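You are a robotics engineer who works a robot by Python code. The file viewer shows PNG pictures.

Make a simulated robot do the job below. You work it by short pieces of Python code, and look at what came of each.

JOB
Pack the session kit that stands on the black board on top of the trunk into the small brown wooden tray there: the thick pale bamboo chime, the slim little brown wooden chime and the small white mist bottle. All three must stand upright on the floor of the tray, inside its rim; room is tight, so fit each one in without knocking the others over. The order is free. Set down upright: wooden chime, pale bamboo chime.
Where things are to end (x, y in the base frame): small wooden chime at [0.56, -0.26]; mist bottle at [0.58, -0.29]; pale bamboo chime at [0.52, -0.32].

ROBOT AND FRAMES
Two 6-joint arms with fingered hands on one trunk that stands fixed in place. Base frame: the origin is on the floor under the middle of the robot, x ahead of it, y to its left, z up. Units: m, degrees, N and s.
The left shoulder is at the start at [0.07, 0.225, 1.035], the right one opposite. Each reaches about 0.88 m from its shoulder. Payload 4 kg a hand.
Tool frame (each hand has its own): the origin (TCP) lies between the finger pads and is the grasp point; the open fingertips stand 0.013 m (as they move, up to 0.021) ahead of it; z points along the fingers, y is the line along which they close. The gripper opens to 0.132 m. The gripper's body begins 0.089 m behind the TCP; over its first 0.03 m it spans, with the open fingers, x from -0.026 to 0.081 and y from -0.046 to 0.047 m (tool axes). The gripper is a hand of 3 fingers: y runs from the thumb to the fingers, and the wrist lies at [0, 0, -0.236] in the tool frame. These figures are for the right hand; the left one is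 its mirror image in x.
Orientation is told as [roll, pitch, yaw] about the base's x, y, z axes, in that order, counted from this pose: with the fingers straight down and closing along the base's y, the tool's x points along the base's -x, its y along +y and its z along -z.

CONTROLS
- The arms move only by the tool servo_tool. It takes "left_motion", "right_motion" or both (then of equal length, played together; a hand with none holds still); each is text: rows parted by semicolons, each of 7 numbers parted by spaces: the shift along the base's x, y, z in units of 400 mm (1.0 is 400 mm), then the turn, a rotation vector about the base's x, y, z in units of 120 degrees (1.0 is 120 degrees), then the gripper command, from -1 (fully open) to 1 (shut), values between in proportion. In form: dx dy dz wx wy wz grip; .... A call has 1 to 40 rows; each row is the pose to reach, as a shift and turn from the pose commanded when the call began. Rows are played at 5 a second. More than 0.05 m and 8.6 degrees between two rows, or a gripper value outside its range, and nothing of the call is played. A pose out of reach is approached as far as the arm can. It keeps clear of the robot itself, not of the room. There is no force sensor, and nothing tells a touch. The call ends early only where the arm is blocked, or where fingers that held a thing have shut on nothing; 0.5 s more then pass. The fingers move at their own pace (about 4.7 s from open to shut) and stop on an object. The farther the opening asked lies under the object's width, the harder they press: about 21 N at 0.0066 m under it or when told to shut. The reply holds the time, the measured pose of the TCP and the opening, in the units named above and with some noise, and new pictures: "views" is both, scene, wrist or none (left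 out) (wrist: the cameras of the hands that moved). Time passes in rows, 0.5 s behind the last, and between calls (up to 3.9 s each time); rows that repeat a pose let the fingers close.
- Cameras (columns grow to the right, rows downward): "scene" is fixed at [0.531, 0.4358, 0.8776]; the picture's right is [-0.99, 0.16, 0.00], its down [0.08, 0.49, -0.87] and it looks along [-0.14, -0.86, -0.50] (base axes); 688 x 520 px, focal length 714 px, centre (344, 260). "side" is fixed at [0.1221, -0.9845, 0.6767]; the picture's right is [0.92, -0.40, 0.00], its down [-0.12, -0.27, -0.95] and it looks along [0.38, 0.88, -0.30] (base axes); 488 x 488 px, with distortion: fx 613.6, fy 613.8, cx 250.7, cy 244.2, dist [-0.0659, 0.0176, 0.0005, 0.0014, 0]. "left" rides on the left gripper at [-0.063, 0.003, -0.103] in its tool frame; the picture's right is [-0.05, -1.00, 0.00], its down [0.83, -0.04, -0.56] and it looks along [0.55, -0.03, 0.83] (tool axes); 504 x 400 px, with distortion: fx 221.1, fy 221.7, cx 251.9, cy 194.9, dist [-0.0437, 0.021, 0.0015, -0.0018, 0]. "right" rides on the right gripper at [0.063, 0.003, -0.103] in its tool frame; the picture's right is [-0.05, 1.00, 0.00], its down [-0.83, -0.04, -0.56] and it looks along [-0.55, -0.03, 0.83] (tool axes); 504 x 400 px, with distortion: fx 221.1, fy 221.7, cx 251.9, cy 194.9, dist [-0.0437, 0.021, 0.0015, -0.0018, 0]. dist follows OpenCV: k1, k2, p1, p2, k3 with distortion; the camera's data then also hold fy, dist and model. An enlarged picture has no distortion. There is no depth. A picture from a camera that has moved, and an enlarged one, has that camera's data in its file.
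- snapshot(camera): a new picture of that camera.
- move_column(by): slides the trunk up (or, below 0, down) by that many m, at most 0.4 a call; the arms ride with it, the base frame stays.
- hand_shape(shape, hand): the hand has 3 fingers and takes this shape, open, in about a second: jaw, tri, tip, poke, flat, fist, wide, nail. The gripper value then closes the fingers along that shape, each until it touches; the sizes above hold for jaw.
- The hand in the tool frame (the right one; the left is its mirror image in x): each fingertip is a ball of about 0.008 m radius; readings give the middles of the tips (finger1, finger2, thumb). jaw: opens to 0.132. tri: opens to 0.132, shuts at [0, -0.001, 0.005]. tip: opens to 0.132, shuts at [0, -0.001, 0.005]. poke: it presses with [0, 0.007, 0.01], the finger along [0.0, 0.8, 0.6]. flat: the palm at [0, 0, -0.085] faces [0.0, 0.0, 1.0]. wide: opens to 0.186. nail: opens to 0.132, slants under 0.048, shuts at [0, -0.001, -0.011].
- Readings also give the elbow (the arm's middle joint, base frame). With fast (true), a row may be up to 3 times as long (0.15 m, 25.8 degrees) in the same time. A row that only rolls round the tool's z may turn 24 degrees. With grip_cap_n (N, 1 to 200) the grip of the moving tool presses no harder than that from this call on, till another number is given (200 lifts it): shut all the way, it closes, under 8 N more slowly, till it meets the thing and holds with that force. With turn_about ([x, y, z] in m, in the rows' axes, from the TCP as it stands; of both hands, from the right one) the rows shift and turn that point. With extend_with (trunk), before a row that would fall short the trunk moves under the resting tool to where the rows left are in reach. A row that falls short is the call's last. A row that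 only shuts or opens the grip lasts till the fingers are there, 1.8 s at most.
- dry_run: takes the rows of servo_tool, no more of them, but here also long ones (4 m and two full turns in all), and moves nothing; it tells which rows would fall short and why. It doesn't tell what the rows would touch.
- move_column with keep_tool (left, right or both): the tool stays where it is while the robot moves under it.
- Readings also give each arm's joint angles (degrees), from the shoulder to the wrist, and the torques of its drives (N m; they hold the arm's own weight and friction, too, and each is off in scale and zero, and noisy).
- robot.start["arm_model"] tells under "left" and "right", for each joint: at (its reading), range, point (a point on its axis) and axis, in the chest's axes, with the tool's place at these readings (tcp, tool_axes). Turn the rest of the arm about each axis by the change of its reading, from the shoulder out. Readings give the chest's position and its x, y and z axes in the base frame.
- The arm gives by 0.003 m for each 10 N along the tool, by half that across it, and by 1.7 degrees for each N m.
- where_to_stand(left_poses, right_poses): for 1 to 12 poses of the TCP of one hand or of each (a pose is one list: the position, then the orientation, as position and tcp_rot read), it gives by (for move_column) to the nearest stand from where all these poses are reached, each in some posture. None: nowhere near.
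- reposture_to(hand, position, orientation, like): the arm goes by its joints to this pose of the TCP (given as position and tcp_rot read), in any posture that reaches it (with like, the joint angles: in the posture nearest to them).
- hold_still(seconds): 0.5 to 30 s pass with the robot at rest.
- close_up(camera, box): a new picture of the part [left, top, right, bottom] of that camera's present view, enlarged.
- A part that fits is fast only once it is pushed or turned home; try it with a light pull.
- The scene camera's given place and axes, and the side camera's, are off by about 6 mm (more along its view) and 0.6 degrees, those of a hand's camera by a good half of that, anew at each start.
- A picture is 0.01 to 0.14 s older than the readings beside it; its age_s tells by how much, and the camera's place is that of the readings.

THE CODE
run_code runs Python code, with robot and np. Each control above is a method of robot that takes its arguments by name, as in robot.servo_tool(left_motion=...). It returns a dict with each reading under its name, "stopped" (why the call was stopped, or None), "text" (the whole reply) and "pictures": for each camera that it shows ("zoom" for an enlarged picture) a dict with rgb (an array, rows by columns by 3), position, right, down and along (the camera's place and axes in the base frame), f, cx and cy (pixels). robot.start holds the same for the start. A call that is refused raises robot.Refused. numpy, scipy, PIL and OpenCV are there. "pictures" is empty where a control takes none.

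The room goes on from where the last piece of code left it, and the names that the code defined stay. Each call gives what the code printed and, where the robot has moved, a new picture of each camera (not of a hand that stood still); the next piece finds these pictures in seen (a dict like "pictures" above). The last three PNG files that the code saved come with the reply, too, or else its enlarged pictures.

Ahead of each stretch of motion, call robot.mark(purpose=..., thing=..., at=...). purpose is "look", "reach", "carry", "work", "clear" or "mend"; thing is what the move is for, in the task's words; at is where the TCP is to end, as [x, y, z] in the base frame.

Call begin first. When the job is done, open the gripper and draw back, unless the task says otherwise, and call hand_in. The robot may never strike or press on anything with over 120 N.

Request:
begin()

```text
The code runs in /workdir/runs/start0.
clock: 0.0
left_position: [0.6282, -0.0106, 0.6163]
left_tcp_rot: [0.4, -0.1, 0.3]
left_finger_gap: 0.1319
left_shape: jaw
left_fingertips: [[-0.0117, 0.0734, 0.0041], [0.0126, 0.0738, 0.0051], [0.0, -0.0748, 0.0043]]
left_joint angles: [95.7, -24.4, 0.0, 43.7, 1.9, -50.7, 113.5]
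left_joint torques: [23.42, -0.92, -0.07, -3.47, 0.25, 0.06, 0.02]
left_elbow: [0.364, 0.0928, 1.0349]
right_position: [0.2109, -0.3171, 0.5392]
right_tcp_rot: [0.0, 0.0, -0.2]
right_finger_gap: 0.1317
right_shape: jaw
right_fingertips: [[0.0119, 0.0739, 0.0048], [-0.012, 0.0743, 0.0053], [0.0007, -0.0756, 0.0041]]
right_joint angles: [100.3, 49.5, 0.0, 134.6, 10.9, 39.2, -147.4]
right_joint torques: [7.29, -1.05, 0.07, 3.09, 0.03, 0.04, 0.0]
right_elbow: [0.2802, -0.4672, 1.0445]
trunk travel left (down, up): [-0.568, 0.272]
chest position: [0.0197, -0.001, 1.0399]
chest axes: [[0.9998, 0.0002, -0.0191], [-0.0002, 1.0, 0.0], [0.0191, 0.0, 0.9998]]
at 0 s; pictures: scene, right, left, side
```

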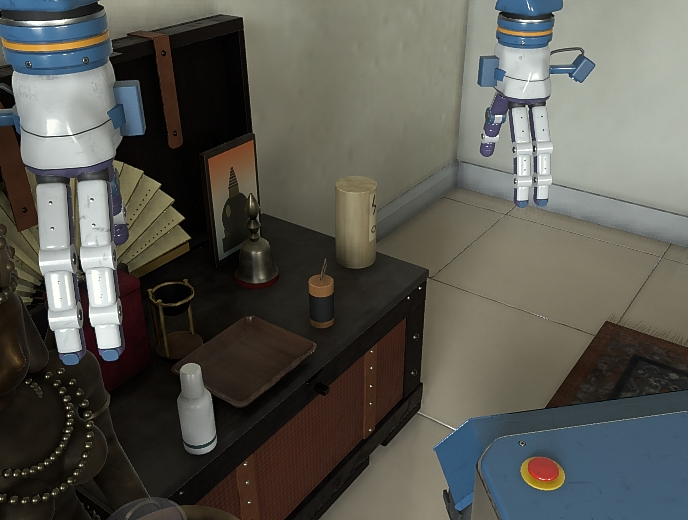

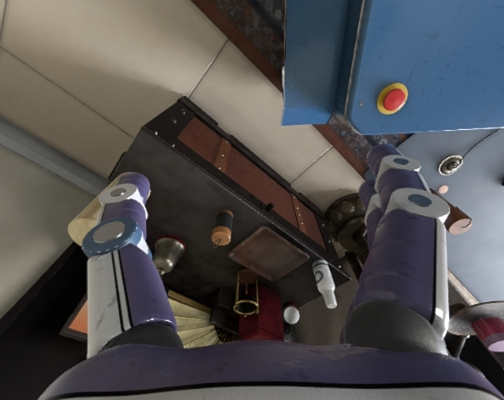

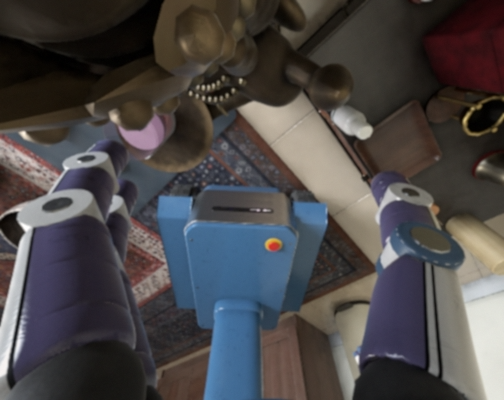

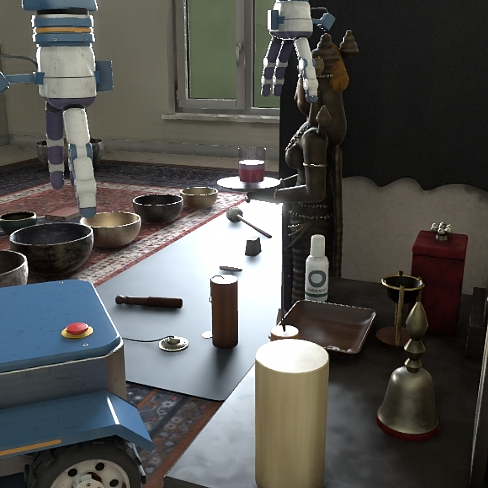

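```python
import json
print(robot.start.keys())
for k,v in robot.start['pictures'].items():
    print(k,{a:(b if a!='rgb' else b.shape) for a,b in v.items()})
print(robot.start['arm_model'])
z1=robot.close_up(camera='scene',box=[140,150,420,470])
z2=robot.close_up(camera='side',box=[190,210,440,488])
print(z1['text'])
print({a:(b if a!='rgb' else b.shape) for a,b in z1['pictures']['zoom'].items()})
```

```text
dict_keys(['stopped', 'text', 'clock', 'left_position', 'left_tcp_rot', 'left_finger_gap', 'left_shape', 'left_fingertips', 'left_joint angles', 'left_joint torques', 'left_elbow', 'right_position', 'right_tcp_rot', 'right_finger_gap', 'right_shape', 'right_fingertips', 'right_joint angles', 'right_joint torques', 'right_elbow', 'trunk travel left (down, up)', 'chest position', 'chest axes', 'pictures', 'arm_model'])
scene {'position': array([0.531 , 0.4358, 0.8776]), 'right': array([-0.9876,  0.1571,  0.    ]), 'down': array([ 0.0785,  0.4935, -0.8662]), 'along': array([-0.1361, -0.8555, -0.4997]), 'f': 714.3, 'cx': 344.0, 'cy': 260.0, 'age_s': 0.043, 'rgb': (520, 688, 3)}
right {'position': array([ 0.1499, -0.3137,  0.6423]), 'right': array([ 5.380e-02,  9.986e-01, -7.000e-04]), 'down': array([ 0.8297, -0.0443,  0.5565]), 'along': array([ 0.5557, -0.0306, -0.8308]), 'f': 221.1, 'cx': 251.9, 'cy': 194.9, 'fy': 221.7, 'dist': array([-0.0437,  0.021 ,  0.0015, -0.0018,  0.    ]), 'model': 'radial', 'age_s': 0.021, 'rgb': (400, 504, 3)}
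left {'position': array([ 0.6915, -0.0068,  0.7195]), 'right': array([ 0.0599, -0.9982, -0.007 ]), 'down': array([-0.8302, -0.0536,  0.5549]), 'along': array([-0.5543, -0.0274, -0.8319]), 'f': 221.1, 'cx': 251.9, 'cy': 194.9, 'fy': 221.7, 'dist': array([-0.0437,  0.021 ,  0.0015, -0.0018,  0.    ]), 'model': 'radial', 'age_s': 0.045, 'rgb': (400, 504, 3)}
side {'position': array([ 0.1221, -0.9845,  0.6767]), 'right': array([ 0.9173, -0.3982,  0.    ]), 'down': array([-0.119 , -0.274 , -0.9543]), 'along': array([ 0.38  ,  0.8754, -0.2987]), 'f': 613.6, 'cx': 250.7, 'cy': 244.2, 'fy': 613.8, 'dist': array([-0.0659,  0.0176,  0.0005,  0.0014,  0.    ]), 'model': 'radial', 'age_s': 0.046, 'rgb': (488, 488, 3)}
{'left': {'at': [95.67, -24.41, 0.0, 43.65, 1.95, -50.72, 113.53], 'range': [[-66.0, 170.0], [-23.0, 147.0], [0.0, 0.0], [2.0, 144.0], [-164.0, 164.0], [-115.0, 115.0], [-172.0, 172.0]], 'point': [[0.0503, 0.155, -0.0036], [0.0503, 0.225, -0.0036], [0.1378, 0.185, 0.0068], [0.3455, 0.0917, 0.0012], [0.4364, 0.0528, -0.0368], [0.5952, -0.0118, -0.168], [0.5973, -0.0114, -0.2229]], 'axis': [[0.0, -1.0, 0.0], [-0.1179, 0.0, 0.993], [0.0, 0.0, 0.0], [0.4104, 0.9106, 0.0487], [-0.7356, 0.2991, 0.6078], [-0.3919, -0.9197, -0.0218], [-0.0381, -0.0074, 0.9992]], 'slides': [False, False, False, False, False, False, False], 'tcp': [0.6042, -0.01, -0.4041], 'tool_axes': [[-0.9992, -0.0073, -0.0381], [-0.0076, 0.9999, 0.0071], [0.0381, 0.0074, -0.9992]]}, 'right': {'at': [100.26, 49.48, 0.0, 134.58, 10.91, 39.17, -147.45], 'range': [[-66.0, 170.0], [-23.0, 147.0], [0.0, 0.0], [2.0, 144.0], [-164.0, 164.0], [-115.0, 115.0], [-172.0, 172.0]], 'point': [[0.0503, -0.155, -0.0036], [0.0503, -0.225, -0.0036], [0.1119, -0.2985, 0.0088], [0.2617, -0.4702, 0.0082], [0.2482, -0.4322, -0.0897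], [0.182, -0.317, -0.2598], [0.1842, -0.317, -0.3148]], 'axis': [[0.0, -1.0, 0.0], [0.1969, 0.0, -0.9804], [0.0, 0.0, 0.0], [0.7453, 0.6497, 0.1497], [-0.3069, 0.5336, -0.7881], [-0.8439, -0.5355, -0.0339], [0.0401, 0.0001, -0.9992]], 'slides': [False, False, False, False, False, False, False], 'tcp': [0.1915, -0.317, -0.496], 'tool_axes': [[-0.9992, 0.0031, -0.0401], [0.0031, 1.0, 0.0002], [0.0401, 0.0001, -0.9992]]}}
1.63 times; it has an f, cx and cy of its own
{'position': array([0.531 , 0.4358, 0.8776]), 'right': array([-0.9876,  0.1571,  0.    ]), 'down': array([ 0.0785,  0.4935, -0.8662]), 'along': array([-0.1361, -0.8555, -0.4997]), 'f': 1160.8, 'cx': 448.0, 'cy': 178.8, 'age_s': 0.043, 'rgb': (520, 688, 3)}
at 0 s; pictures: 002_zoom.png, 003_zoom.png
```

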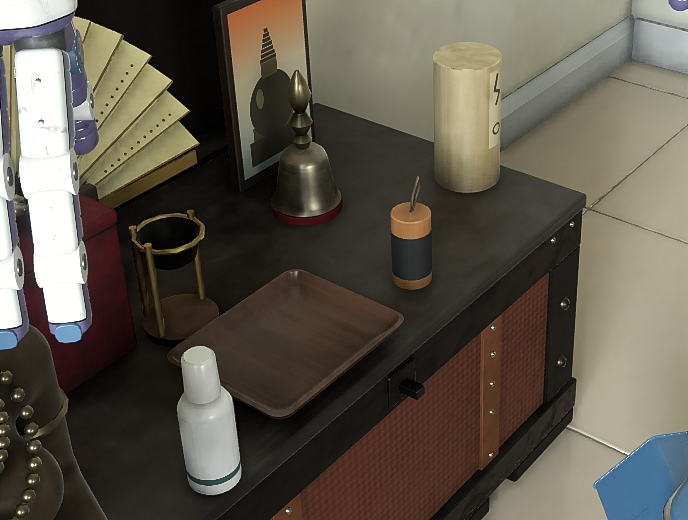

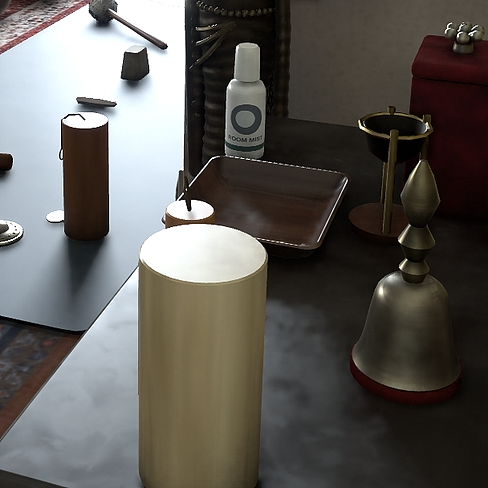

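```python
import cv2
from PIL import Image
P0=robot.start['pictures']
def ray(c,u,v):
    if 'dist' in c and c.get('dist') is not None:
        K=np.array([[c['f'],0,c['cx']],[0,c.get('fy',c['f']),c['cy']],[0,0,1.]])
        x,y=cv2.undistortPoints(np.array([[[u,v]]],float),K,np.array(c['dist'],float))[0,0]
    else:
        x,y=(u-c['cx'])/c['f'],(v-c['cy'])/c['f']
    d=x*np.array(c['right'])+y*np.array(c['down'])+np.array(c['along'])
    return np.array(c['position']),d/np.linalg.norm(d)
def proj(c,p):
    p=np.atleast_2d(np.array(p,float))-np.array(c['position'])
    q=np.stack([p@c['right'],p@c['down'],p@c['along']],1)
    if 'dist' in c and c.get('dist') is not None:
        K=np.array([[c['f'],0,c['cx']],[0,c.get('fy',c['f']),c['cy']],[0,0,1.]])
        return cv2.projectPoints(q,np.zeros(3),np.zeros(3),K,np.array(c['dist'],float))[0][:,0]
    return np.stack([c['cx']+c['f']*q[:,0]/q[:,2],c['cy']+c['f']*q[:,1]/q[:,2]],1)
def tri(rs):
    A=np.zeros((3,3));b=np.zeros(3)
    for o,d in rs:
        M=np.eye(3)-np.outer(d,d);A+=M;b+=M@o
    p=np.linalg.solve(A,b)
    return p,[np.linalg.norm(np.cross(p-o,d)) for o,d in rs]
def onz(c,u,v,z):
    o,d=ray(c,u,v);return o+d*(z-o[2])/d[2]
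def zoom(cam,box):
    r=robot.close_up(camera=cam,box=box);c=r['pictures']['zoom'];print(cam,box,c['f'],c['cx'],c['cy']);return c
np.set_printoptions(precision=4,suppress=True)
zs_b=zoom('scene',[290,165,420,280])
zs_c=zoom('scene',[260,250,380,340])
zs_t=zoom('scene',[160,305,340,465])
```

```text
scene [290, 165, 420, 280] 3230.1 294.3 429.6
scene [260, 250, 380, 340] 4095.6 481.6 59.3
scene [160, 305, 340, 465] 2321.6 649.5 -146.2
at 0 s; pictures: 004_zoom.png, 005_zoom.png, 006_zoom.png
```

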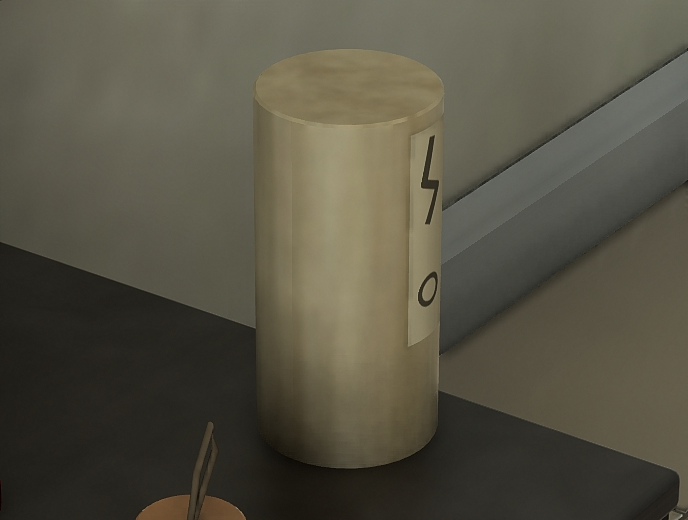

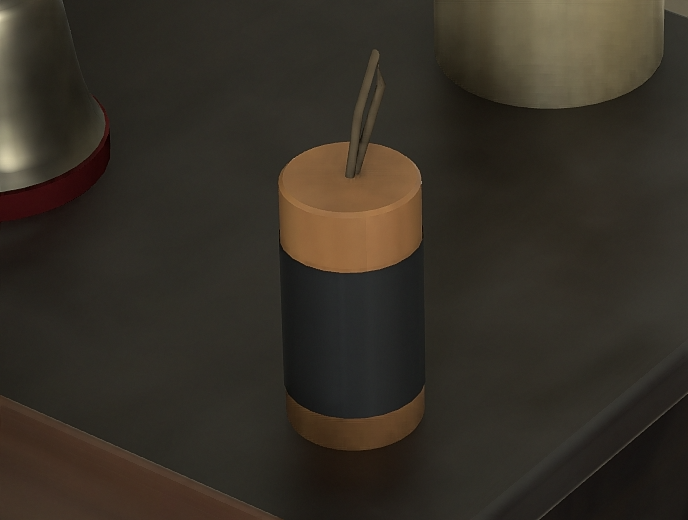

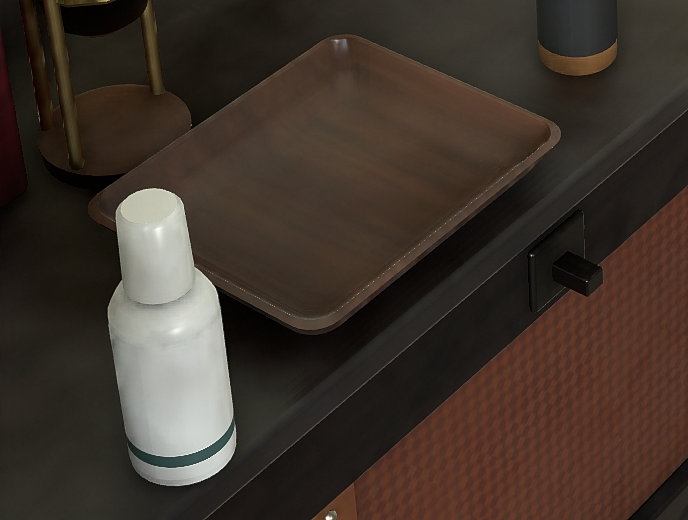

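```python
zd_t=zoom('side',[260,225,400,365])
zd_b=zoom('side',[215,328,375,488])
zr=zoom('right',[190,195,350,320])
```

```text
side [260, 225, 400, 365] 2127.5 -32.3 66.8
side [215, 328, 375, 488] 1841.2 109.8 -251.8
right [190, 195, 350, 320] 685.7 193.7 1.2
at 0 s; pictures: 007_zoom.png, 008_zoom.png, 009_zoom.png
```

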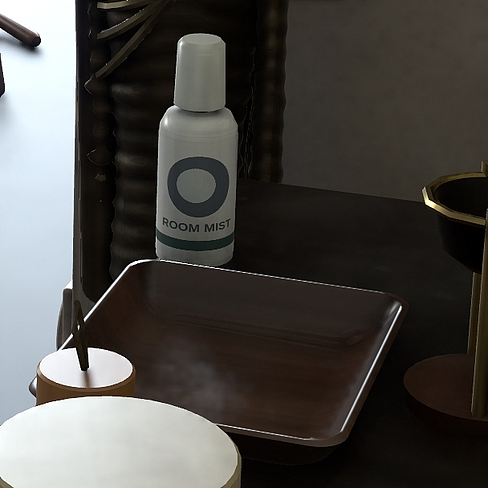

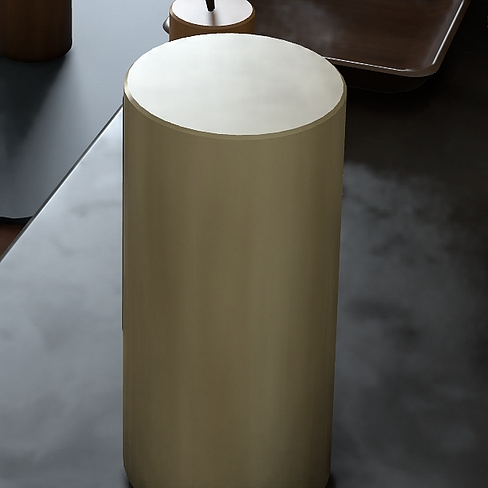

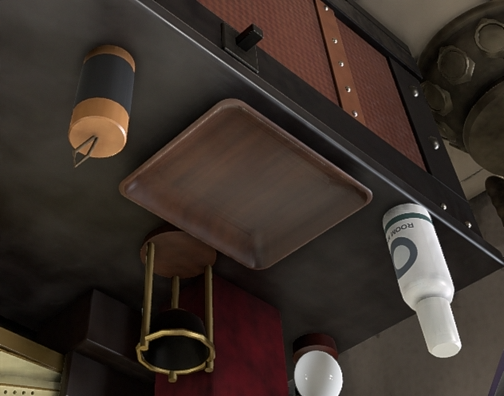

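```python
zl=zoom('left',[320,85,460,195])
zl2=zoom('left',[400,180,504,280])
zr2=zoom('right',[50,160,200,280])
```

```text
left [320, 85, 460, 195] 763.8 -236.7 392.9
left [400, 180, 504, 280] 854.0 -530.8 60.5
right [50, 160, 200, 280] 717.4 669.6 116.0
at 0 s; pictures: 010_zoom.png, 011_zoom.png, 012_zoom.png
```

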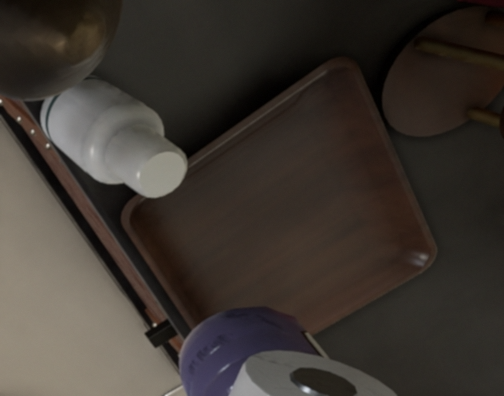

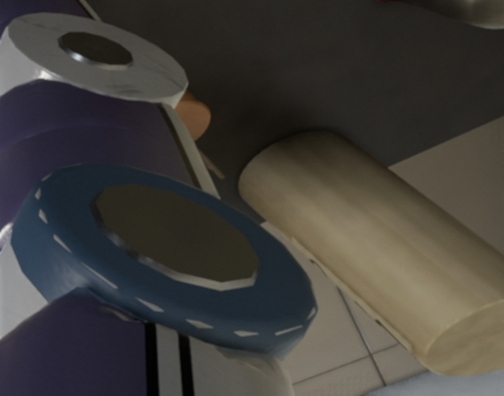

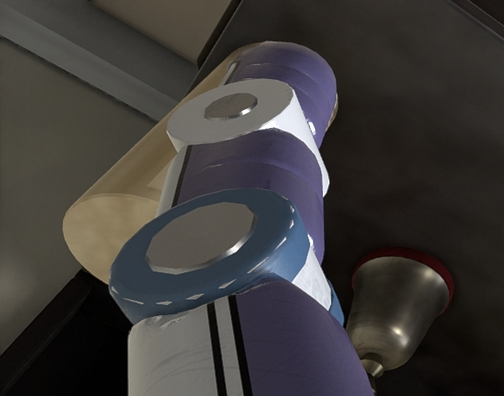

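```python
obs={
'bottle_top':[(zs_t,149,205),(zd_t,201,39),(zr,445,351),(zl,162,174)],
'wood_top':[(zs_c,350,177),(zd_t,85,368),(zr,97,137)],
'loop_top':[(zs_c,375,51),(zd_t,76,301),(zr,75,166)],
'bamboo_top':[(zs_b,349,87),(zd_b,236,85)],
'A':[(zs_t,312,330),(zd_t,136,261),(zr,372,197),(zl,123,210)],
'B':[(zs_t,90,210),(zd_t,405,297),(zr,258,269),(zl,349,59)],
'C':[(zs_t,343,36),(zd_t,342,441),(zr,120,188),(zl,436,260)],
'D':[(zs_t,560,133),(zr,231,99)],
}
for k,o in obs.items():
    p,e=tri([ray(*a) for a in o]);print(k,p,np.array(e))
```

```text
bottle_top [ 0.5956 -0.1759  0.4   ] [0.0039 0.006  0.0022 0.0048]
wood_top [ 0.4283 -0.3871  0.3618] [0.0058 0.0043 0.0032]
loop_top [ 0.4207 -0.3944  0.391 ] [0.0063 0.0042 0.0034]
bamboo_top [ 0.3495 -0.5617  0.4264] [0.004 0.004]
A [ 0.5484 -0.2088  0.3115] [0.0039 0.0071 0.0021 0.0056]
B [ 0.6318 -0.2917  0.3121] [0.0022 0.0048 0.0043 0.0068]
C [ 0.5321 -0.3921  0.3125] [0.0033 0.0027 0.006  0.0062]
D [ 0.4471 -0.3074  0.3157] [0.0026 0.0026]
at 0 s; pictures: none, as the robot has not moved
```

```python
from scipy.spatial.transform import Rotation as Rot
R0=np.diag([-1.,1,-1])
def Rtool(rpy): return Rot.from_euler('xyz',rpy,degrees=True).as_matrix()@R0
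S=robot.start
def tips(S,h):
    return np.array(S[h+'_position'])+np.array(S[h+'_fingertips'])@Rtool(S[h+'_tcp_rot']).T
print(tips(S,'right'),tips(S,'left'))
def draw(c,pts,name,r=0.008):
    im=c['rgb'].copy()
    for p in pts:
        u,v=proj(c,p)[0];d=(np.array(p)-c['position'])@c['along']
        cv2.circle(im,(int(round(u)),int(round(v))),int(round(r*c['f']/d)),(255,0,0),1)
        print(name,round(u,1),round(v,1),round(r*c['f']/d,1))
    Image.fromarray(im).save(name)
f1=zoom('scene',[460,130,580,220]);draw(f1,tips(S,'right'),'f1.png')
f2=zoom('scene',[30,215,160,375]);draw(f2,tips(S,'left'),'f2.png')
f3=zoom('side',[30,145,115,230]);draw(f3,tips(S,'right'),'f3.png')
```

```text
[[ 0.1993 -0.2432  0.5344]
 [ 0.2232 -0.2428  0.5339]
 [ 0.2099 -0.3927  0.5351]] [[ 0.6395  0.0629  0.6127]
 [ 0.6152  0.0632  0.6117]
 [ 0.6286 -0.0854  0.6115]]
scene [460, 130, 580, 220] 4095.6 -665.1 747.3
f1.png 469.7 419.5 41.1
f1.png 352.9 430.9 41.3
f1.png 163.8 138.1 35.5
scene [30, 215, 160, 375] 2321.6 1118.0 146.2
f2.png 236.6 432.9 42.5
f2.png 370.6 426.0 42.2
f2.png 386.2 68.1 32.8
side [30, 145, 115, 230] 3437.8 1251.4 565.0
f3.png 181.0 200.1 38.2
f3.png 297.6 193.3 37.7
f3.png 353.4 348.0 46.3
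at 0 s; pictures: f1.png, f2.png, f3.png
```

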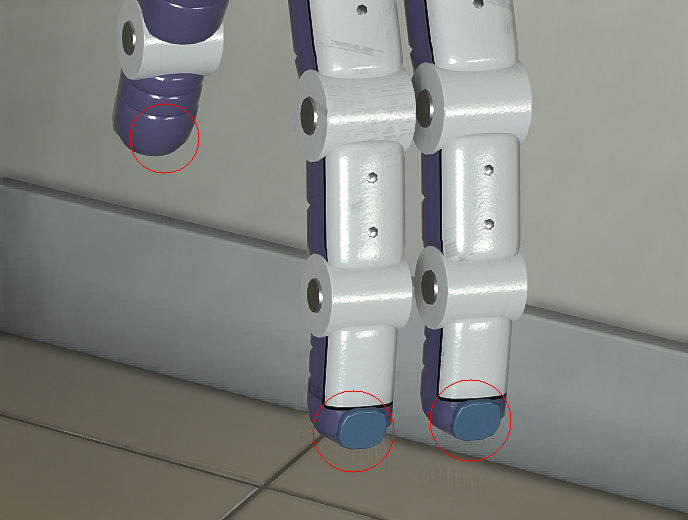

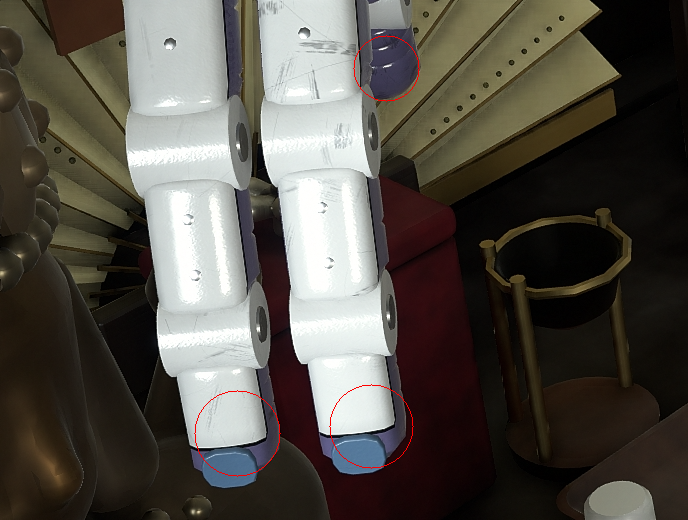

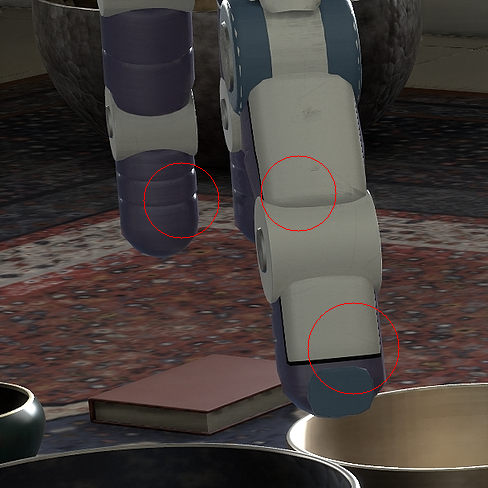

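```python
from scipy.optimize import least_squares
for c in (zs_b,zs_c,zs_t,f1,f2,P0['scene']): c['id']='scene'
for c in (zd_t,zd_b,f3,P0['side']): c['id']='side'
for c in (zr,zr2,P0['right']): c['id']='right'
for c in (zl,zl2,P0['left']): c['id']='left'
ids=['scene','side','right','left']
corr={k:np.zeros(6) for k in ids}
def fix(c,cr=None):
    cr=(cr or corr)[c['id']]
    M=np.stack([c['right'],c['down'],c['along']],1)
    M2=M@Rot.from_rotvec(cr[3:]).as_matrix()
    d=dict(c);d['position']=np.array(c['position'])+M@cr[:3];d['right'],d['down'],d['along']=M2.T
    return d
tr,tl=tips(S,'right'),tips(S,'left')
known=[(f1,464,402,tr[0]),(f1,350,410,tr[1]),(f1,154,119,tr[2]),(f2,234,441,tl[0]),(f2,360,430,tl[1]),(f2,386,67,tl[2]),(f3,158,217,tr[0]),(f3,329,368,tr[2])]
def BA(obs,known,verbose=True):
    names=list(obs)
    x0=np.concatenate([np.zeros(24)]+[tri([ray(*a) for a in obs[k]])[0] for k in names])
    def res(x):
        cr={k:x[6*i:6*i+6] for i,k in enumerate(ids)};r=[]
        for k in ids:
            s=1 if k in('scene','side') else .6
            r+=list(cr[k]/(s*np.array([.004,.004,.007,.007,.007,.007])))
        def e(c,u,v,p,sig):
            c=fix(c,cr);o,d=ray(c,u,v);w=np.cross(p-o,d);return list(w/sig)
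        for i,k in enumerate(names):
            for c,u,v in obs[k]: r+=e(c,u,v,x[24+3*i:27+3*i],.0015 if k in 'ABCD' else .0007)
        for c,u,v,p in known: r+=e(c,u,v,p,.0012)
        return np.array(r)
    s=least_squares(res,x0,x_scale=.01)
    for i,k in enumerate(ids): corr[k]=s.x[6*i:6*i+6]
    cov=np.linalg.inv(s.jac.T@s.jac)
    pts={k:s.x[24+3*i:27+3*i] for i,k in enumerate(names)}
    if verbose:
        print('cost',s.cost,corr)
        for i,k in enumerate(names): print(k,pts[k],np.array(tri([ray(fix(c),u,v) for c,u,v in obs[k]])[1]),np.sqrt(np.diag(cov)[24+3*i:27+3*i]))
    return pts
pts=BA(obs,known)
```

```text
cost 12.461628477596859 {'scene': array([ 0.0008, -0.0025,  0.0005, -0.0064,  0.0003,  0.0055]), 'side': array([ 0.0009, -0.0019, -0.0011,  0.002 ,  0.006 ,  0.0019]), 'right': array([-0.0023,  0.0003, -0.0077, -0.0025, -0.0024, -0.0012]), 'left': array([-0.    ,  0.0013,  0.0036, -0.0021, -0.0027, -0.0001])}
bottle_top [ 0.5973 -0.1752  0.4024] [0.0003 0.0002 0.0002 0.0004] [0.001  0.0019 0.0016]
wood_top [ 0.4306 -0.3887  0.3621] [0.0002 0.0003 0.0002] [0.001  0.0019 0.0014]
loop_top [ 0.4229 -0.3962  0.3915] [0.0005 0.0003 0.0003] [0.001  0.0019 0.0013]
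bamboo_top [ 0.3524 -0.5566  0.4251] [0.0001 0.0001] [0.0012 0.0024 0.0014]
A [ 0.5501 -0.208   0.3132] [0.0007 0.0016 0.0006 0.0006] [0.0013 0.002  0.0019]
B [ 0.6328 -0.2919  0.3135] [0.0013 0.0012 0.0007 0.0011] [0.0015 0.0023 0.0021]
C [ 0.5328 -0.3924  0.3133] [0.0019 0.0026 0.0014 0.0006] [0.0014 0.0023 0.0019]
D [ 0.4488 -0.3088  0.3135] [0.0005 0.0005] [0.0016 0.0023 0.0022]
at 0 s; pictures: none, as the robot has not moved
```

```python
def circ(c,r,z,n=72):
    t=np.linspace(0,2*np.pi,n);return np.stack([c[0]+r*np.cos(t),c[1]+r*np.sin(t),np.full(n,z)],1)
def rad(c,ctr,u,v):
    o,d=ray(fix(c),u,v);n=np.cross(d,[0,0,1]);n/=np.linalg.norm(n)
    t=((np.array(ctr[:2])-o[:2])@d[:2])/(d[:2]@d[:2])
    return round(abs((np.array(ctr)-o)@n),4),round((o+t*d)[2],4)
def basez(c,ctr,r,vb):
    zs=np.arange(.25,.42,.0002);vv=np.array([proj(fix(c),circ(ctr,r,z))[:,1].max() for z in zs]);return zs[np.argmin(abs(vv-vb))]
b,w,m=pts['bamboo_top'],pts['wood_top'],pts['bottle_top']
print('bamboo',rad(zs_b,b,254,100),rad(zs_b,b,444,100),rad(zs_b,b,258,420),rad(zs_b,b,438,420),rad(zd_b,b,123,100),rad(zd_b,b,347,100))
print('wood',rad(zs_c,w,279,185),rad(zs_c,w,422,185),rad(zs_c,w,288,415),rad(zs_c,w,425,410))
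print('bottle',rad(zs_t,m,108,325),rad(zs_t,m,220,305),rad(zs_t,m,127,450),rad(zs_t,m,236,440),rad(zs_t,m,116,215),rad(zs_t,m,184,205),rad(zs_t,m,122,280),rad(zs_t,m,195,275))
print(rad(zd_t,m,159,130),rad(zd_t,m,238,130),rad(zd_t,m,156,245),rad(zd_t,m,234,245),rad(zd_t,m,174,100),rad(zd_t,m,226,100),rad(zd_t,m,178,45),rad(zd_t,m,225,45))
print(basez(zs_b,b,.0325,468),basez(zs_c,w,.017,450),basez(zs_t,m,.0195,486))
ob={'bell_top':[(P0['scene'],252,192),(P0['side'],418,302)],
'burner':[(P0['scene'],171,291),(P0['side'],402,282),(zr,176,350)],
'bell_neck':[(P0['scene'],255,235),(P0['side'],412,366),(zr2,372,365)],
}
for k,o in ob.items(): print(k,tri([ray(fix(c),u,v) for c,u,v in o]))
o1=zoom('scene',[0,0,344,400]);o1['id']='scene'
o2=zoom('side',[200,0,488,360]);o2['id']='side'
o3=zoom('left',[100,0,504,220]);o3['id']='left'
```

```text
bamboo (np.float64(0.0324), np.float64(0.4207)) (np.float64(0.0323), np.float64(0.4209)) (np.float64(0.0324), np.float64(0.2946)) (np.float64(0.0325), np.float64(0.295)) (np.float64(0.0331), np.float64(0.42)) (np.float64(0.0322), np.float64(0.4226))
wood (np.float64(0.017), np.float64(0.3608)) (np.float64(0.0171), np.float64(0.3597)) (np.float64(0.0168), np.float64(0.2938)) (np.float64(0.017), np.float64(0.2942))
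bottle (np.float64(0.0187), np.float64(0.3567)) (np.float64(0.0182), np.float64(0.3565)) (np.float64(0.0191), np.float64(0.3003)) (np.float64(0.0177), np.float64(0.2951)) (np.float64(0.0108), np.float64(0.4012)) (np.float64(0.0109), np.float64(0.4005)) (np.float64(0.0121), np.float64(0.3743)) (np.float64(0.0114), np.float64(0.3709))
(np.float64(0.0181), np.float64(0.3578)) (np.float64(0.0182), np.float64(0.3592)) (np.float64(0.018), np.float64(0.3004)) (np.float64(0.0185), np.float64(0.3021)) (np.float64(0.0116), np.float64(0.3726)) (np.float64(0.0122), np.float64(0.3735)) (np.float64(0.0106), np.float64(0.3991)) (np.float64(0.0108), np.float64(0.3999))
0.2933999999999952 0.2945999999999951 0.2971999999999948
bell_top (array([ 0.5121, -0.5264,  0.4382]), [np.float64(0.00044033383859223374), np.float64(0.00044033383859215833)])
burner (array([ 0.6258, -0.3565,  0.3837]), [np.float64(0.0031716413173200116), np.float64(0.0007599225191750028), np.float64(0.002457973457906359)])
bell_neck (array([ 0.5131, -0.5243,  0.3657]), [np.float64(0.002307686383677865), np.float64(0.0017987096343415785), np.float64(0.0019486314194339883)])
scene [0, 0, 344, 400] 928.6 447.2 338.0
side [200, 0, 488, 360] 818.8 145.2 331.9
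left [100, 0, 504, 220] 269.5 188.4 256.0
at 0 s; pictures: 016_zoom.png, 017_zoom.png, 018_zoom.png
```

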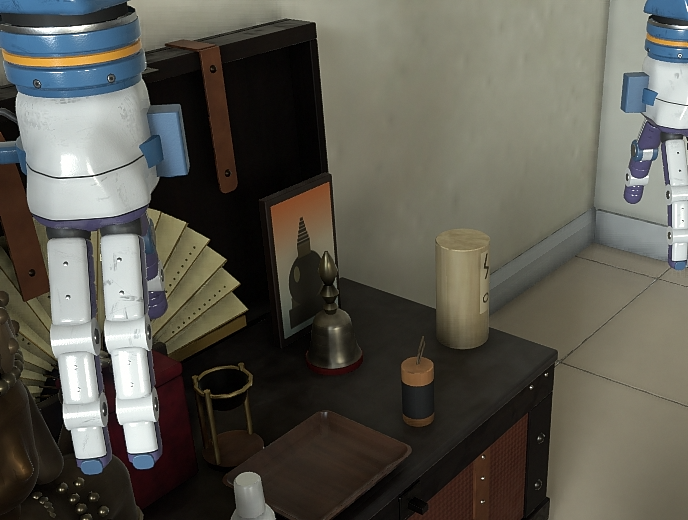

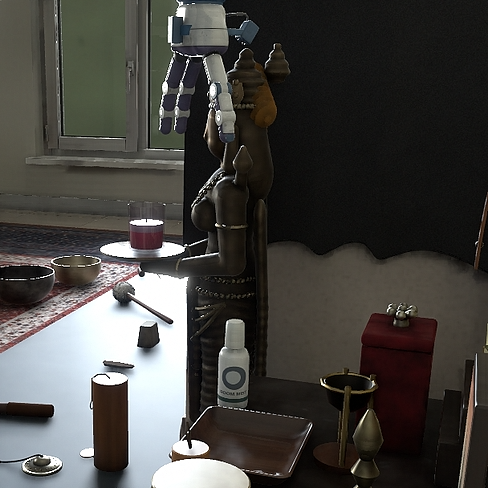

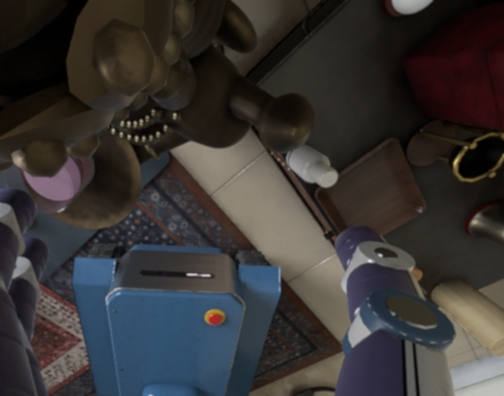

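```python
ob={'bud':[(o2,243,163),(o3,286,121)],
'elbow':[(o2,231,265),(o3,215,115)],
'shoulder':[(o2,233,190),(o3,215,105)],
'crown':[(o2,246,65),(o3,125,55)],
'candle':[(o2,147,226),(o3,52,175)],
'burner':[(o1,221,380),(o2,349,382),(zr,176,352),(o3,484,159)],
'redboxcorner':[(o1,182,361),(o2,360,340)],
'redboxcorner2':[(o2,370,316),(o3,404,62)],
}
for k,o in ob.items(): print(k,tri([ray(fix(c),u,v) for c,u,v in o]))
def topview(c,z,x0=.42,x1=.68,y0=-.43,y1=-.15,s=2500):
    xs=x1-np.arange(int((x1-x0)*s))/s;ys=y1-np.arange(int((y1-y0)*s))/s
    X,Y=np.meshgrid(xs,ys,indexing='ij');uv=proj(fix(c),np.stack([X.ravel(),Y.ravel(),np.full(X.size,z)],1)).astype(np.float32)
    im=cv2.remap(c['rgb'],uv[:,0].reshape(X.shape),uv[:,1].reshape(X.shape),cv2.INTER_LINEAR)
    im=(255*(im/255.)**.6).astype(np.uint8)
    return im,lambda p:(int(round((y1-p[1])*s)),int(round((x1-p[0])*s)))
goal={'wood':((.56,-.26),.017),'bottle':((.58,-.29),.0183),'bamboo':((.52,-.32),.0325)}
for n,c in (('t1',zs_t),('t2',zl),('t3',zd_t)):
    im,f=topview(c,.299)
    for k,(p,r) in goal.items(): cv2.circle(im,f(p),int(r*2500),(0,255,0),1)
    cv2.polylines(im,[np.array([f(pts[k]) for k in 'ABCD'])],True,(255,255,0),1)
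    Image.fromarray(im).save(n+'.png')
```

```text
bud (array([ 0.6727, -0.0533,  0.5734]), [np.float64(0.00027052781555506587), np.float64(0.0002705278155548965)])
elbow (array([ 0.6641, -0.0337,  0.436 ]), [np.float64(0.005696289349129622), np.float64(0.0056962893491295345)])
shoulder (array([ 0.6756, -0.0223,  0.5349]), [np.float64(0.0009608635316223876), np.float64(0.0009608635316226084)])
crown (array([ 0.6939, -0.0052,  0.6948]), [np.float64(0.005369570833993833), np.float64(0.005369570833993784)])
candle (array([0.608 , 0.114 , 0.4709]), [np.float64(0.0032639582983154066), np.float64(0.0032639582983152917)])
burner (array([ 0.6271, -0.3567,  0.384 ]), [np.float64(0.0018496382140304115), np.float64(0.0006458387992458528), np.float64(0.002193606031020178), np.float64(0.0016974237980992408)])
redboxcorner (array([ 0.6566, -0.3351,  0.4204]), [np.float64(0.003257773870183618), np.float64(0.0032577738701837712)])
redboxcorner2 (array([ 0.7288, -0.2251,  0.3992]), [np.float64(0.02234396448258308), np.float64(0.022343964482583002)])
at 0 s; pictures: t1.png, t2.png, t3.png
```

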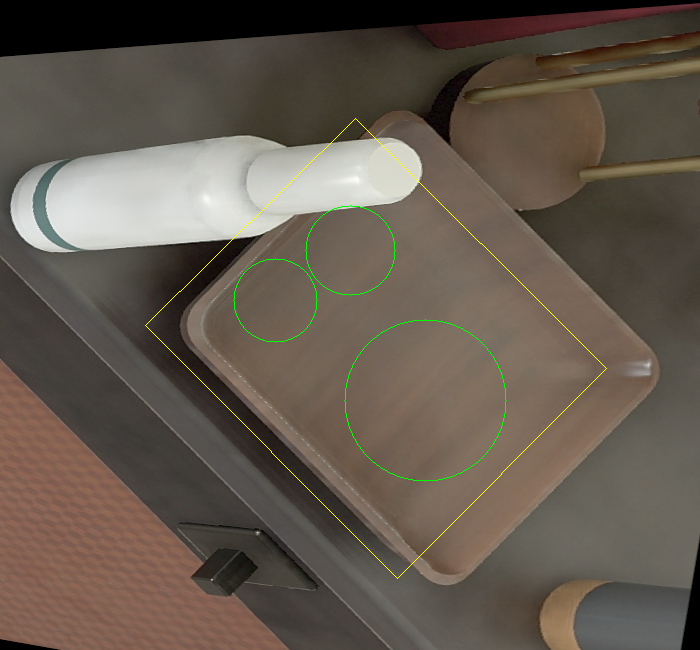

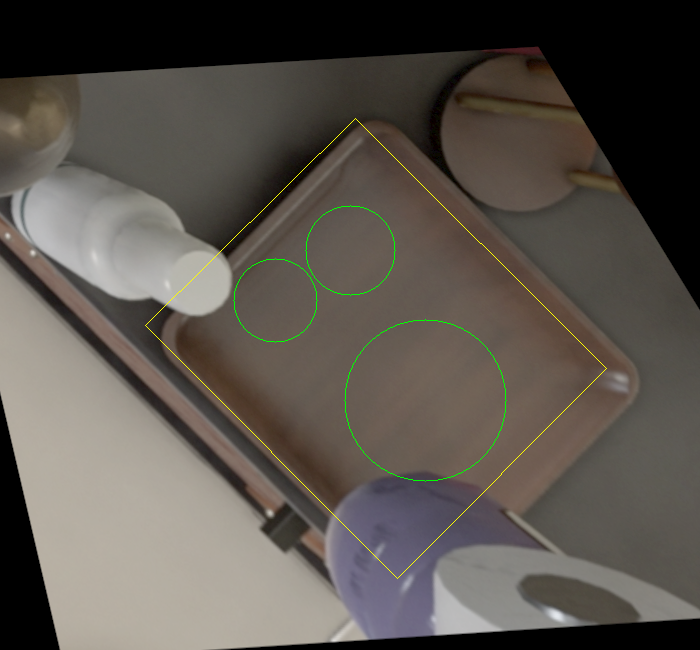

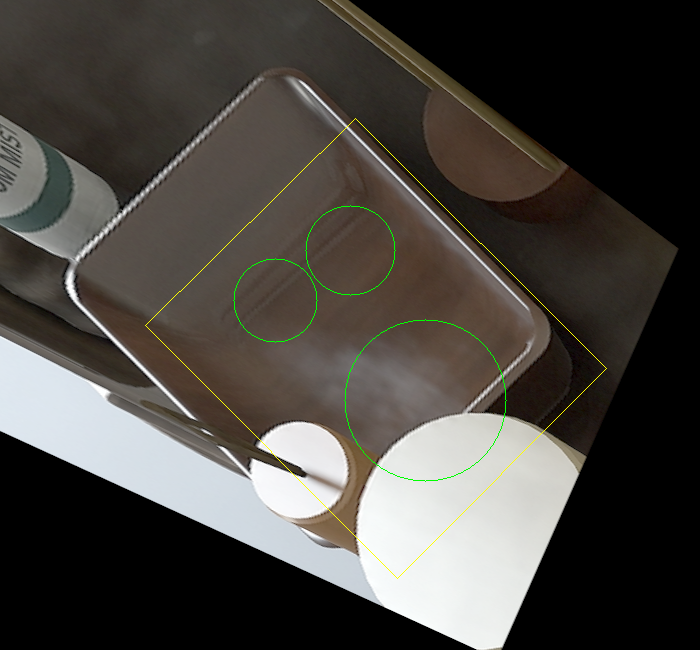

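```python
poses=[[.4306,-.3887,.342,0,0,-45],[.5545,-.261,.346,0,0,-45],[.5973,-.1752,.34,0,0,-45],[.5806,-.2915,.344,0,0,-45],[.3524,-.5566,.395,0,0,30],[.5248,-.3163,.399,0,0,30],[.3524,-.5566,.47,0,0,30],[.5973,-.1752,.45,0,0,-45]]
print(robot.where_to_stand(right_poses=poses)['text'])
AM=S['arm_model'];CA=np.array(S['chest axes']).T;CP=np.array(S['chest position'])
def fk(h,q,dz=0):
    a=AM[h];T=np.eye(4);ps=[]
    for i in range(7):
        ax=np.array(a['axis'][i]);p=np.array(a['point'][i])
        ps.append(T[:3,:3]@p+T[:3,3])
        if np.linalg.norm(ax)<.5: continue
        R=Rot.from_rotvec(ax/np.linalg.norm(ax)*np.radians(q[i]-a['at'][i])).as_matrix()
        M=np.eye(4);M[:3,:3]=R;M[:3,3]=p-R@p;T=T@M
    W=lambda p:CA@p+CP+[0,0,dz]
    return W(T[:3,:3]@a['tcp']+T[:3,3]),CA@T[:3,:3]@np.array(a['tool_axes']).T,[W(p) for p in ps]
print(fk('right',S['right_joint angles'])[:2])
def ik(h,p,rpy,dz,q0=None):
    q0=np.array(q0 if q0 is not None else AM[h]['at']);Rt=Rtool(rpy)
    def r(q):
        a,R,_=fk(h,q,dz);return np.r_[(a-p)*10,Rot.from_matrix(R@Rt.T).as_rotvec(),(q-q0)*1e-5]
    s=least_squares(r,q0);return s.x,np.linalg.norm(s.fun[:6])
for dz in (-.12,-.16,-.2):
    print(dz)
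    for p in poses:
        q,e=ik('right',np.array(p[:3]),p[3:],dz);print(p,q.round(0),round(e,3),fk('right',q,dz)[2][3])
print(ik('left',np.array([.45,.14,.70]),[0,0,0],0))
s1=zoom('side',[250,0,370,130]);s1['id']='side'
s2=zoom('scene',[0,170,200,520]);s2['id']='scene'
for n,c in (('s1',s1),('s2',s2),('s3',P0['left'])):
    Image.fromarray((255*(c['rgb']/255.)**.55).astype(np.uint8)).save(n+'.png')
```

```text
by: None
(array([ 0.202 , -0.3179,  0.5405]), array([[-0.9997,  0.0039,  0.0219],
       [ 0.0039,  1.    ,  0.    ],
       [-0.0219,  0.0001, -0.9997]]))
-0.12
[0.4306, -0.3887, 0.342, 0, 0, -45] [ 91.  25.   0.  83.  -2.  -8. -67.] 0.0 [ 0.3638 -0.3599  0.8888]
[0.5545, -0.261, 0.346, 0, 0, -45] [ 84.   4.  -0.  58.   1. -26. -50.] 0.0 [ 0.3872 -0.2478  0.8535]
[0.5973, -0.1752, 0.34, 0, 0, -45] [ 74.  -5.   0.  35.  -2. -40. -39.] 0.0 [ 0.3716 -0.1987  0.8003]
[0.5806, -0.2915, 0.344, 0, 0, -45] [ 79.   7.  -0.  45.   2. -34. -53.] 0.0 [ 0.3791 -0.2632  0.8258]
[0.3524, -0.5566, 0.395, 0, 0, 30] [ 103.   58.   -0.   83.  141.   18. -320.] 0.0 [ 0.2449 -0.4985  0.9259]
[0.5248, -0.3163, 0.399, 0, 0, 30] [  97.   12.   -0.   76.   -4.  -21. -128.] 0.0 [ 0.3867 -0.2939  0.9219]
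[0.3524, -0.5566, 0.47, 0, 0, 30] [ 137.   83.   -0.   93.   94.   46. -295.] 0.0 [ 0.12   -0.5459  0.9244]
[0.5973, -0.1752, 0.45, 0, 0, -45] [ 98.  -6.   0.  63.   1. -35. -40.] 0.0 [ 0.3919 -0.1928  0.9296]
-0.16
[0.4306, -0.3887, 0.342, 0, 0, -45] [ 99.  28.   0.  90. -28.  -9. -45.] 0.0 [ 0.3573 -0.3751  0.8884]
[0.5545, -0.261, 0.346, 0, 0, -45] [ 92.   4.   0.  67.  -0. -25. -49.] 0.0 [ 0.3925 -0.2497  0.8568]
[0.5973, -0.1752, 0.34, 0, 0, -45] [ 85.  -5.   0.  48.  -1. -36. -39.] 0.0 [ 0.3869 -0.1965  0.815 ]
[0.5806, -0.2915, 0.344, 0, 0, -45] [ 88.   7.   0.  56.   0. -32. -53.] 0.0 [ 0.3887 -0.2662  0.8337]
[0.3524, -0.5566, 0.395, 0, 0, 30] [ 118.   67.    0.   89.  114.   28. -302.] 0.0 [ 0.1937 -0.5238  0.906 ]
[0.5248, -0.3163, 0.399, 0, 0, 30] [ 104.   13.    0.   82.   -8.  -21. -125.] 0.0 [ 0.3823 -0.2996  0.9201]
[0.3524, -0.5566, 0.47, 0, 0, 30] [ 151.   90.    0.   94.   88.   65. -296.] 0.085 [ 0.0962 -0.5486  0.8606]
[0.5973, -0.1752, 0.45, 0, 0, -45] [104.  -6.   0.  69.   3. -36. -41.] 0.0 [ 0.3879 -0.1908  0.9263]
-0.2
[0.4306, -0.3887, 0.342, 0, 0, -45] [107.  31.  -0.  96. -47. -12. -29.] 0.0 [ 0.3441 -0.3912  0.8852]
[0.5545, -0.261, 0.346, 0, 0, -45] [ 99.   5.  -0.  74.  -2. -25. -48.] 0.0 [ 0.3922 -0.2517  0.8566]
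[0.5973, -0.1752, 0.34, 0, 0, -45] [ 93.  -6.  -0.  58.   0. -35. -40.] 0.0 [ 0.392  -0.1943  0.8195]
[0.5806, -0.2915, 0.344, 0, 0, -45] [ 95.   8.  -0.  64.  -1. -31. -51.] 0.0 [ 0.391  -0.2692  0.8358]
[0.3524, -0.5566, 0.395, 0, 0, 30] [ 144.   90.   -0.   94.   87.   54. -295.] 0.002 [ 0.0944 -0.5486  0.8178]
[0.5248, -0.3163, 0.399, 0, 0, 30] [ 110.   14.   -0.   87.  -13.  -23. -122.] 0.0 [ 0.3736 -0.3051  0.9159]
[0.3524, -0.5566, 0.47, 0, 0, 30] [ 157.   90.   -0.   94.   89.   76. -296.] 0.157 [ 0.0978 -0.5486  0.8238]
[0.5973, -0.1752, 0.45, 0, 0, -45] [111.  -7.  -0.  73.   4. -38. -42.] 0.0 [ 0.3805 -0.1891  0.9198]
(array([133.4548, -22.0484,  -0.    , 113.3661,  40.9725, -23.1912,
        67.7837]), np.float64(2.1140472638924716e-06))
side [250, 0, 370, 130] 2254.7 23.8 908.6
scene [0, 170, 200, 520] 1061.3 511.1 133.7
at 0 s; pictures: scene, side, s1.png, s2.png, s3.png
```

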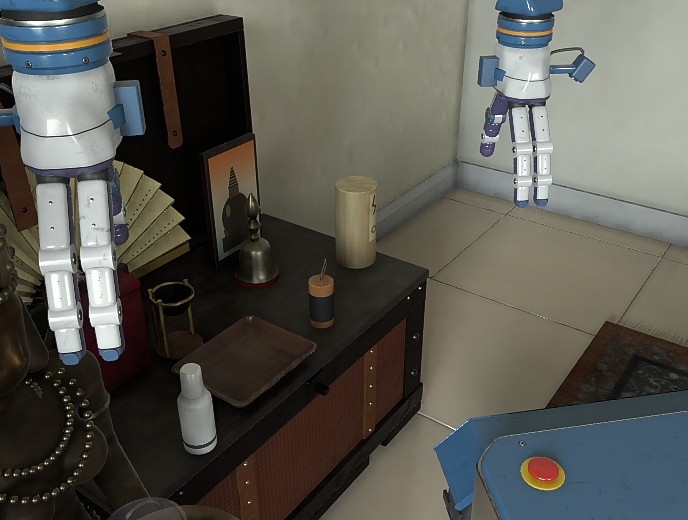

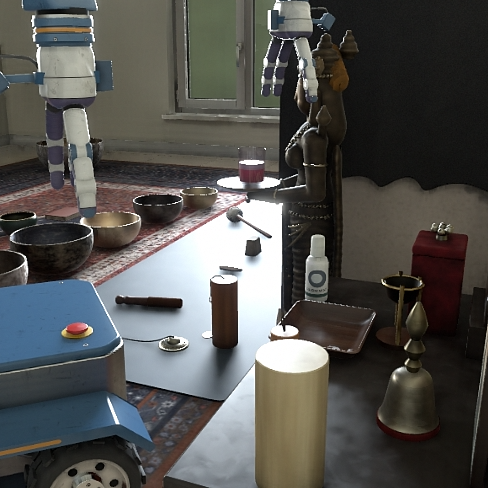

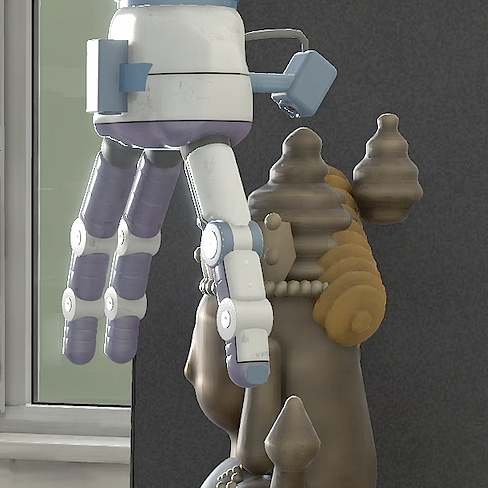

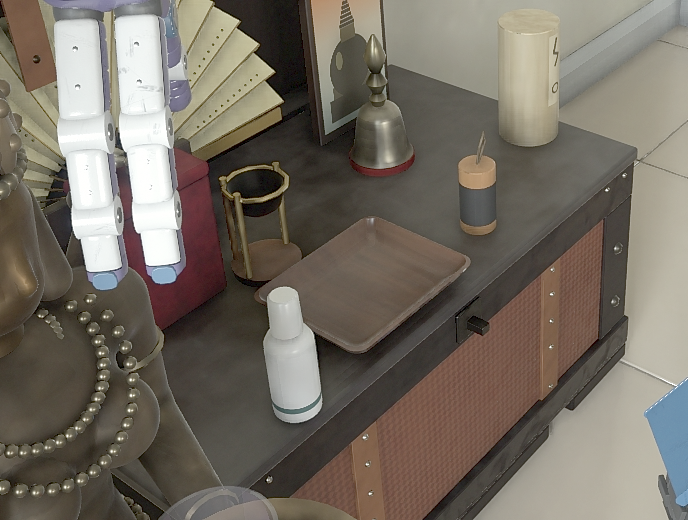

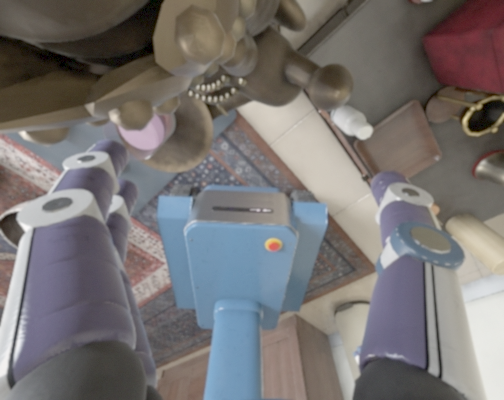

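```python
for sub in ([0],[1],[2],[3],[4],[5],[6],[0,1,2,3],[0,1,2,3,4,5]):
    print(sub,robot.where_to_stand(right_poses=[poses[i] for i in sub])['text'])
def G(gap): return float(np.clip(1-2*gap/.132,-1,1))
cmd={'right':[np.array([.2109,-.3171,.5392]),Rtool([0,0,-.2])],'left':[np.array([.6282,-.0106,.6163]),Rtool([.4,-.1,.3])]}
def rows(h,Ps,Rs,gs):
    p0,R_=cmd[h];out=[]
    for p,R,g in zip(Ps,Rs,gs):
        w=np.degrees(Rot.from_matrix(R@R_.T).as_rotvec())/120
        out.append(' '.join('%.5f'%a for a in [*((np.array(p)-p0)/.4),*w,g]))
    return '; '.join(out)
def sm(n):
    t=np.arange(1,n+1)/n;return t*t*(3-2*t)
qs=np.array(S['right_joint angles'])
qg,e=ik('right',np.array([.4306,-.3887,.545]),[0,0,-45],0,[100,28,0,90,-30,-10,-45]);print(qg,e)
n=14;Ps=[];Rs=[]
pa,Ra,_=fk('right',qs)
for s in sm(n):
    p,R,_=fk('right',qs+(qg-qs)*s)
    p=p+(1-s)*(cmd['right'][0]-pa);R=Rot.from_rotvec((1-s)*Rot.from_matrix(cmd['right'][1]@Ra.T).as_rotvec()).as_matrix()@R
    Ps.append(p);Rs.append(R);print(p,Rot.from_matrix(R@R0).as_euler('xyz',degrees=True).round(1))
r=robot.dry_run(right_motion=rows('right',Ps,Rs,[G(.07)]*n));print(r)
for p in ([.55,0.0,.63],[.5,.08,.63],[.46,.16,.63],[.47,.2,.62]): print(p,ik('left',np.array(p),[0,0,0],0))
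```

```text
[0] by: -0.2
[1] by: -0.3
[2] by: -0.4
[3] by: -0.4
[4] by: -0.2
[5] by: -0.2
[6] by: -0.1
[0, 1, 2, 3] by: -0.4
[0, 1, 2, 3, 4, 5] by: -0.2
[107.1042  31.0875   0.      96.6919 -47.5832 -11.8765 -27.9851] 1.445502419073684e-06
[ 0.2156 -0.3167  0.538 ] [ 0.5 -0.5 -1.1]
[ 0.2285 -0.3154  0.5348] [ 1.9 -1.8 -3.5]
[ 0.2472 -0.3137  0.5309] [ 4.1 -3.2 -7. ]
[ 0.2695 -0.3119  0.5274] [  6.9  -4.  -11.2]
[ 0.2929 -0.3109  0.5247] [  9.7  -3.9 -15.6]
[ 0.3157 -0.3119  0.5233] [ 11.9  -2.8 -19.9]
[ 0.3369 -0.3159  0.5232] [ 12.9  -0.9 -24. ]
[ 0.3563 -0.3237  0.5242] [ 12.3   1.1 -27.9]
[ 0.3743 -0.335   0.5265] [ 10.4   2.6 -31.8]
[ 0.391  -0.3489  0.5301] [  7.6   3.1 -35.7]
[ 0.4062 -0.3634  0.5347] [  4.7   2.6 -39.3]
[ 0.4188 -0.3763  0.5396] [  2.2   1.5 -42.3]
[ 0.4274 -0.3854  0.5435] [  0.6   0.5 -44.3]
[ 0.4306 -0.3887  0.545 ] [  0.   0. -45.]
{'stopped': None, 'text': 'every row is in reach\nright fingertips at the last pose, as now bent (base frame): [[0.475, -0.328, 0.541], [0.492, -0.345, 0.541], [0.378, -0.442, 0.542]]', 'every row is in reach': '', 'right fingertips at the last pose, as now bent (base frame)': [[0.475, -0.328, 0.541], [0.492, -0.345, 0.541], [0.378, -0.442, 0.542]], 'pictures': {}}
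[0.55, 0.0, 0.63] (array([109.5846, -29.5347,  -0.    ,  70.9099,  15.8087, -37.3531,
       105.4081]), np.float64(5.697069462787065e-07))
[0.5, 0.08, 0.63] (array([117.5103, -25.4164,  -0.    ,  93.003 ,  28.1727, -24.8321,
        86.9301]), np.float64(1.325444826674568e-06))
[0.46, 0.16, 0.63] (array([120.2674, -14.2966,  -0.    , 106.7544,  29.6353, -14.5784,
        73.5769]), np.float64(2.2246183598385487e-06))
[0.47, 0.2, 0.62] (array([117.7593,  -5.0947,  -0.    , 104.5654,  10.3374, -13.314 ,
        84.4466]), np.float64(1.2757277606152348e-06))
at 0 s; pictures: scene, side
```

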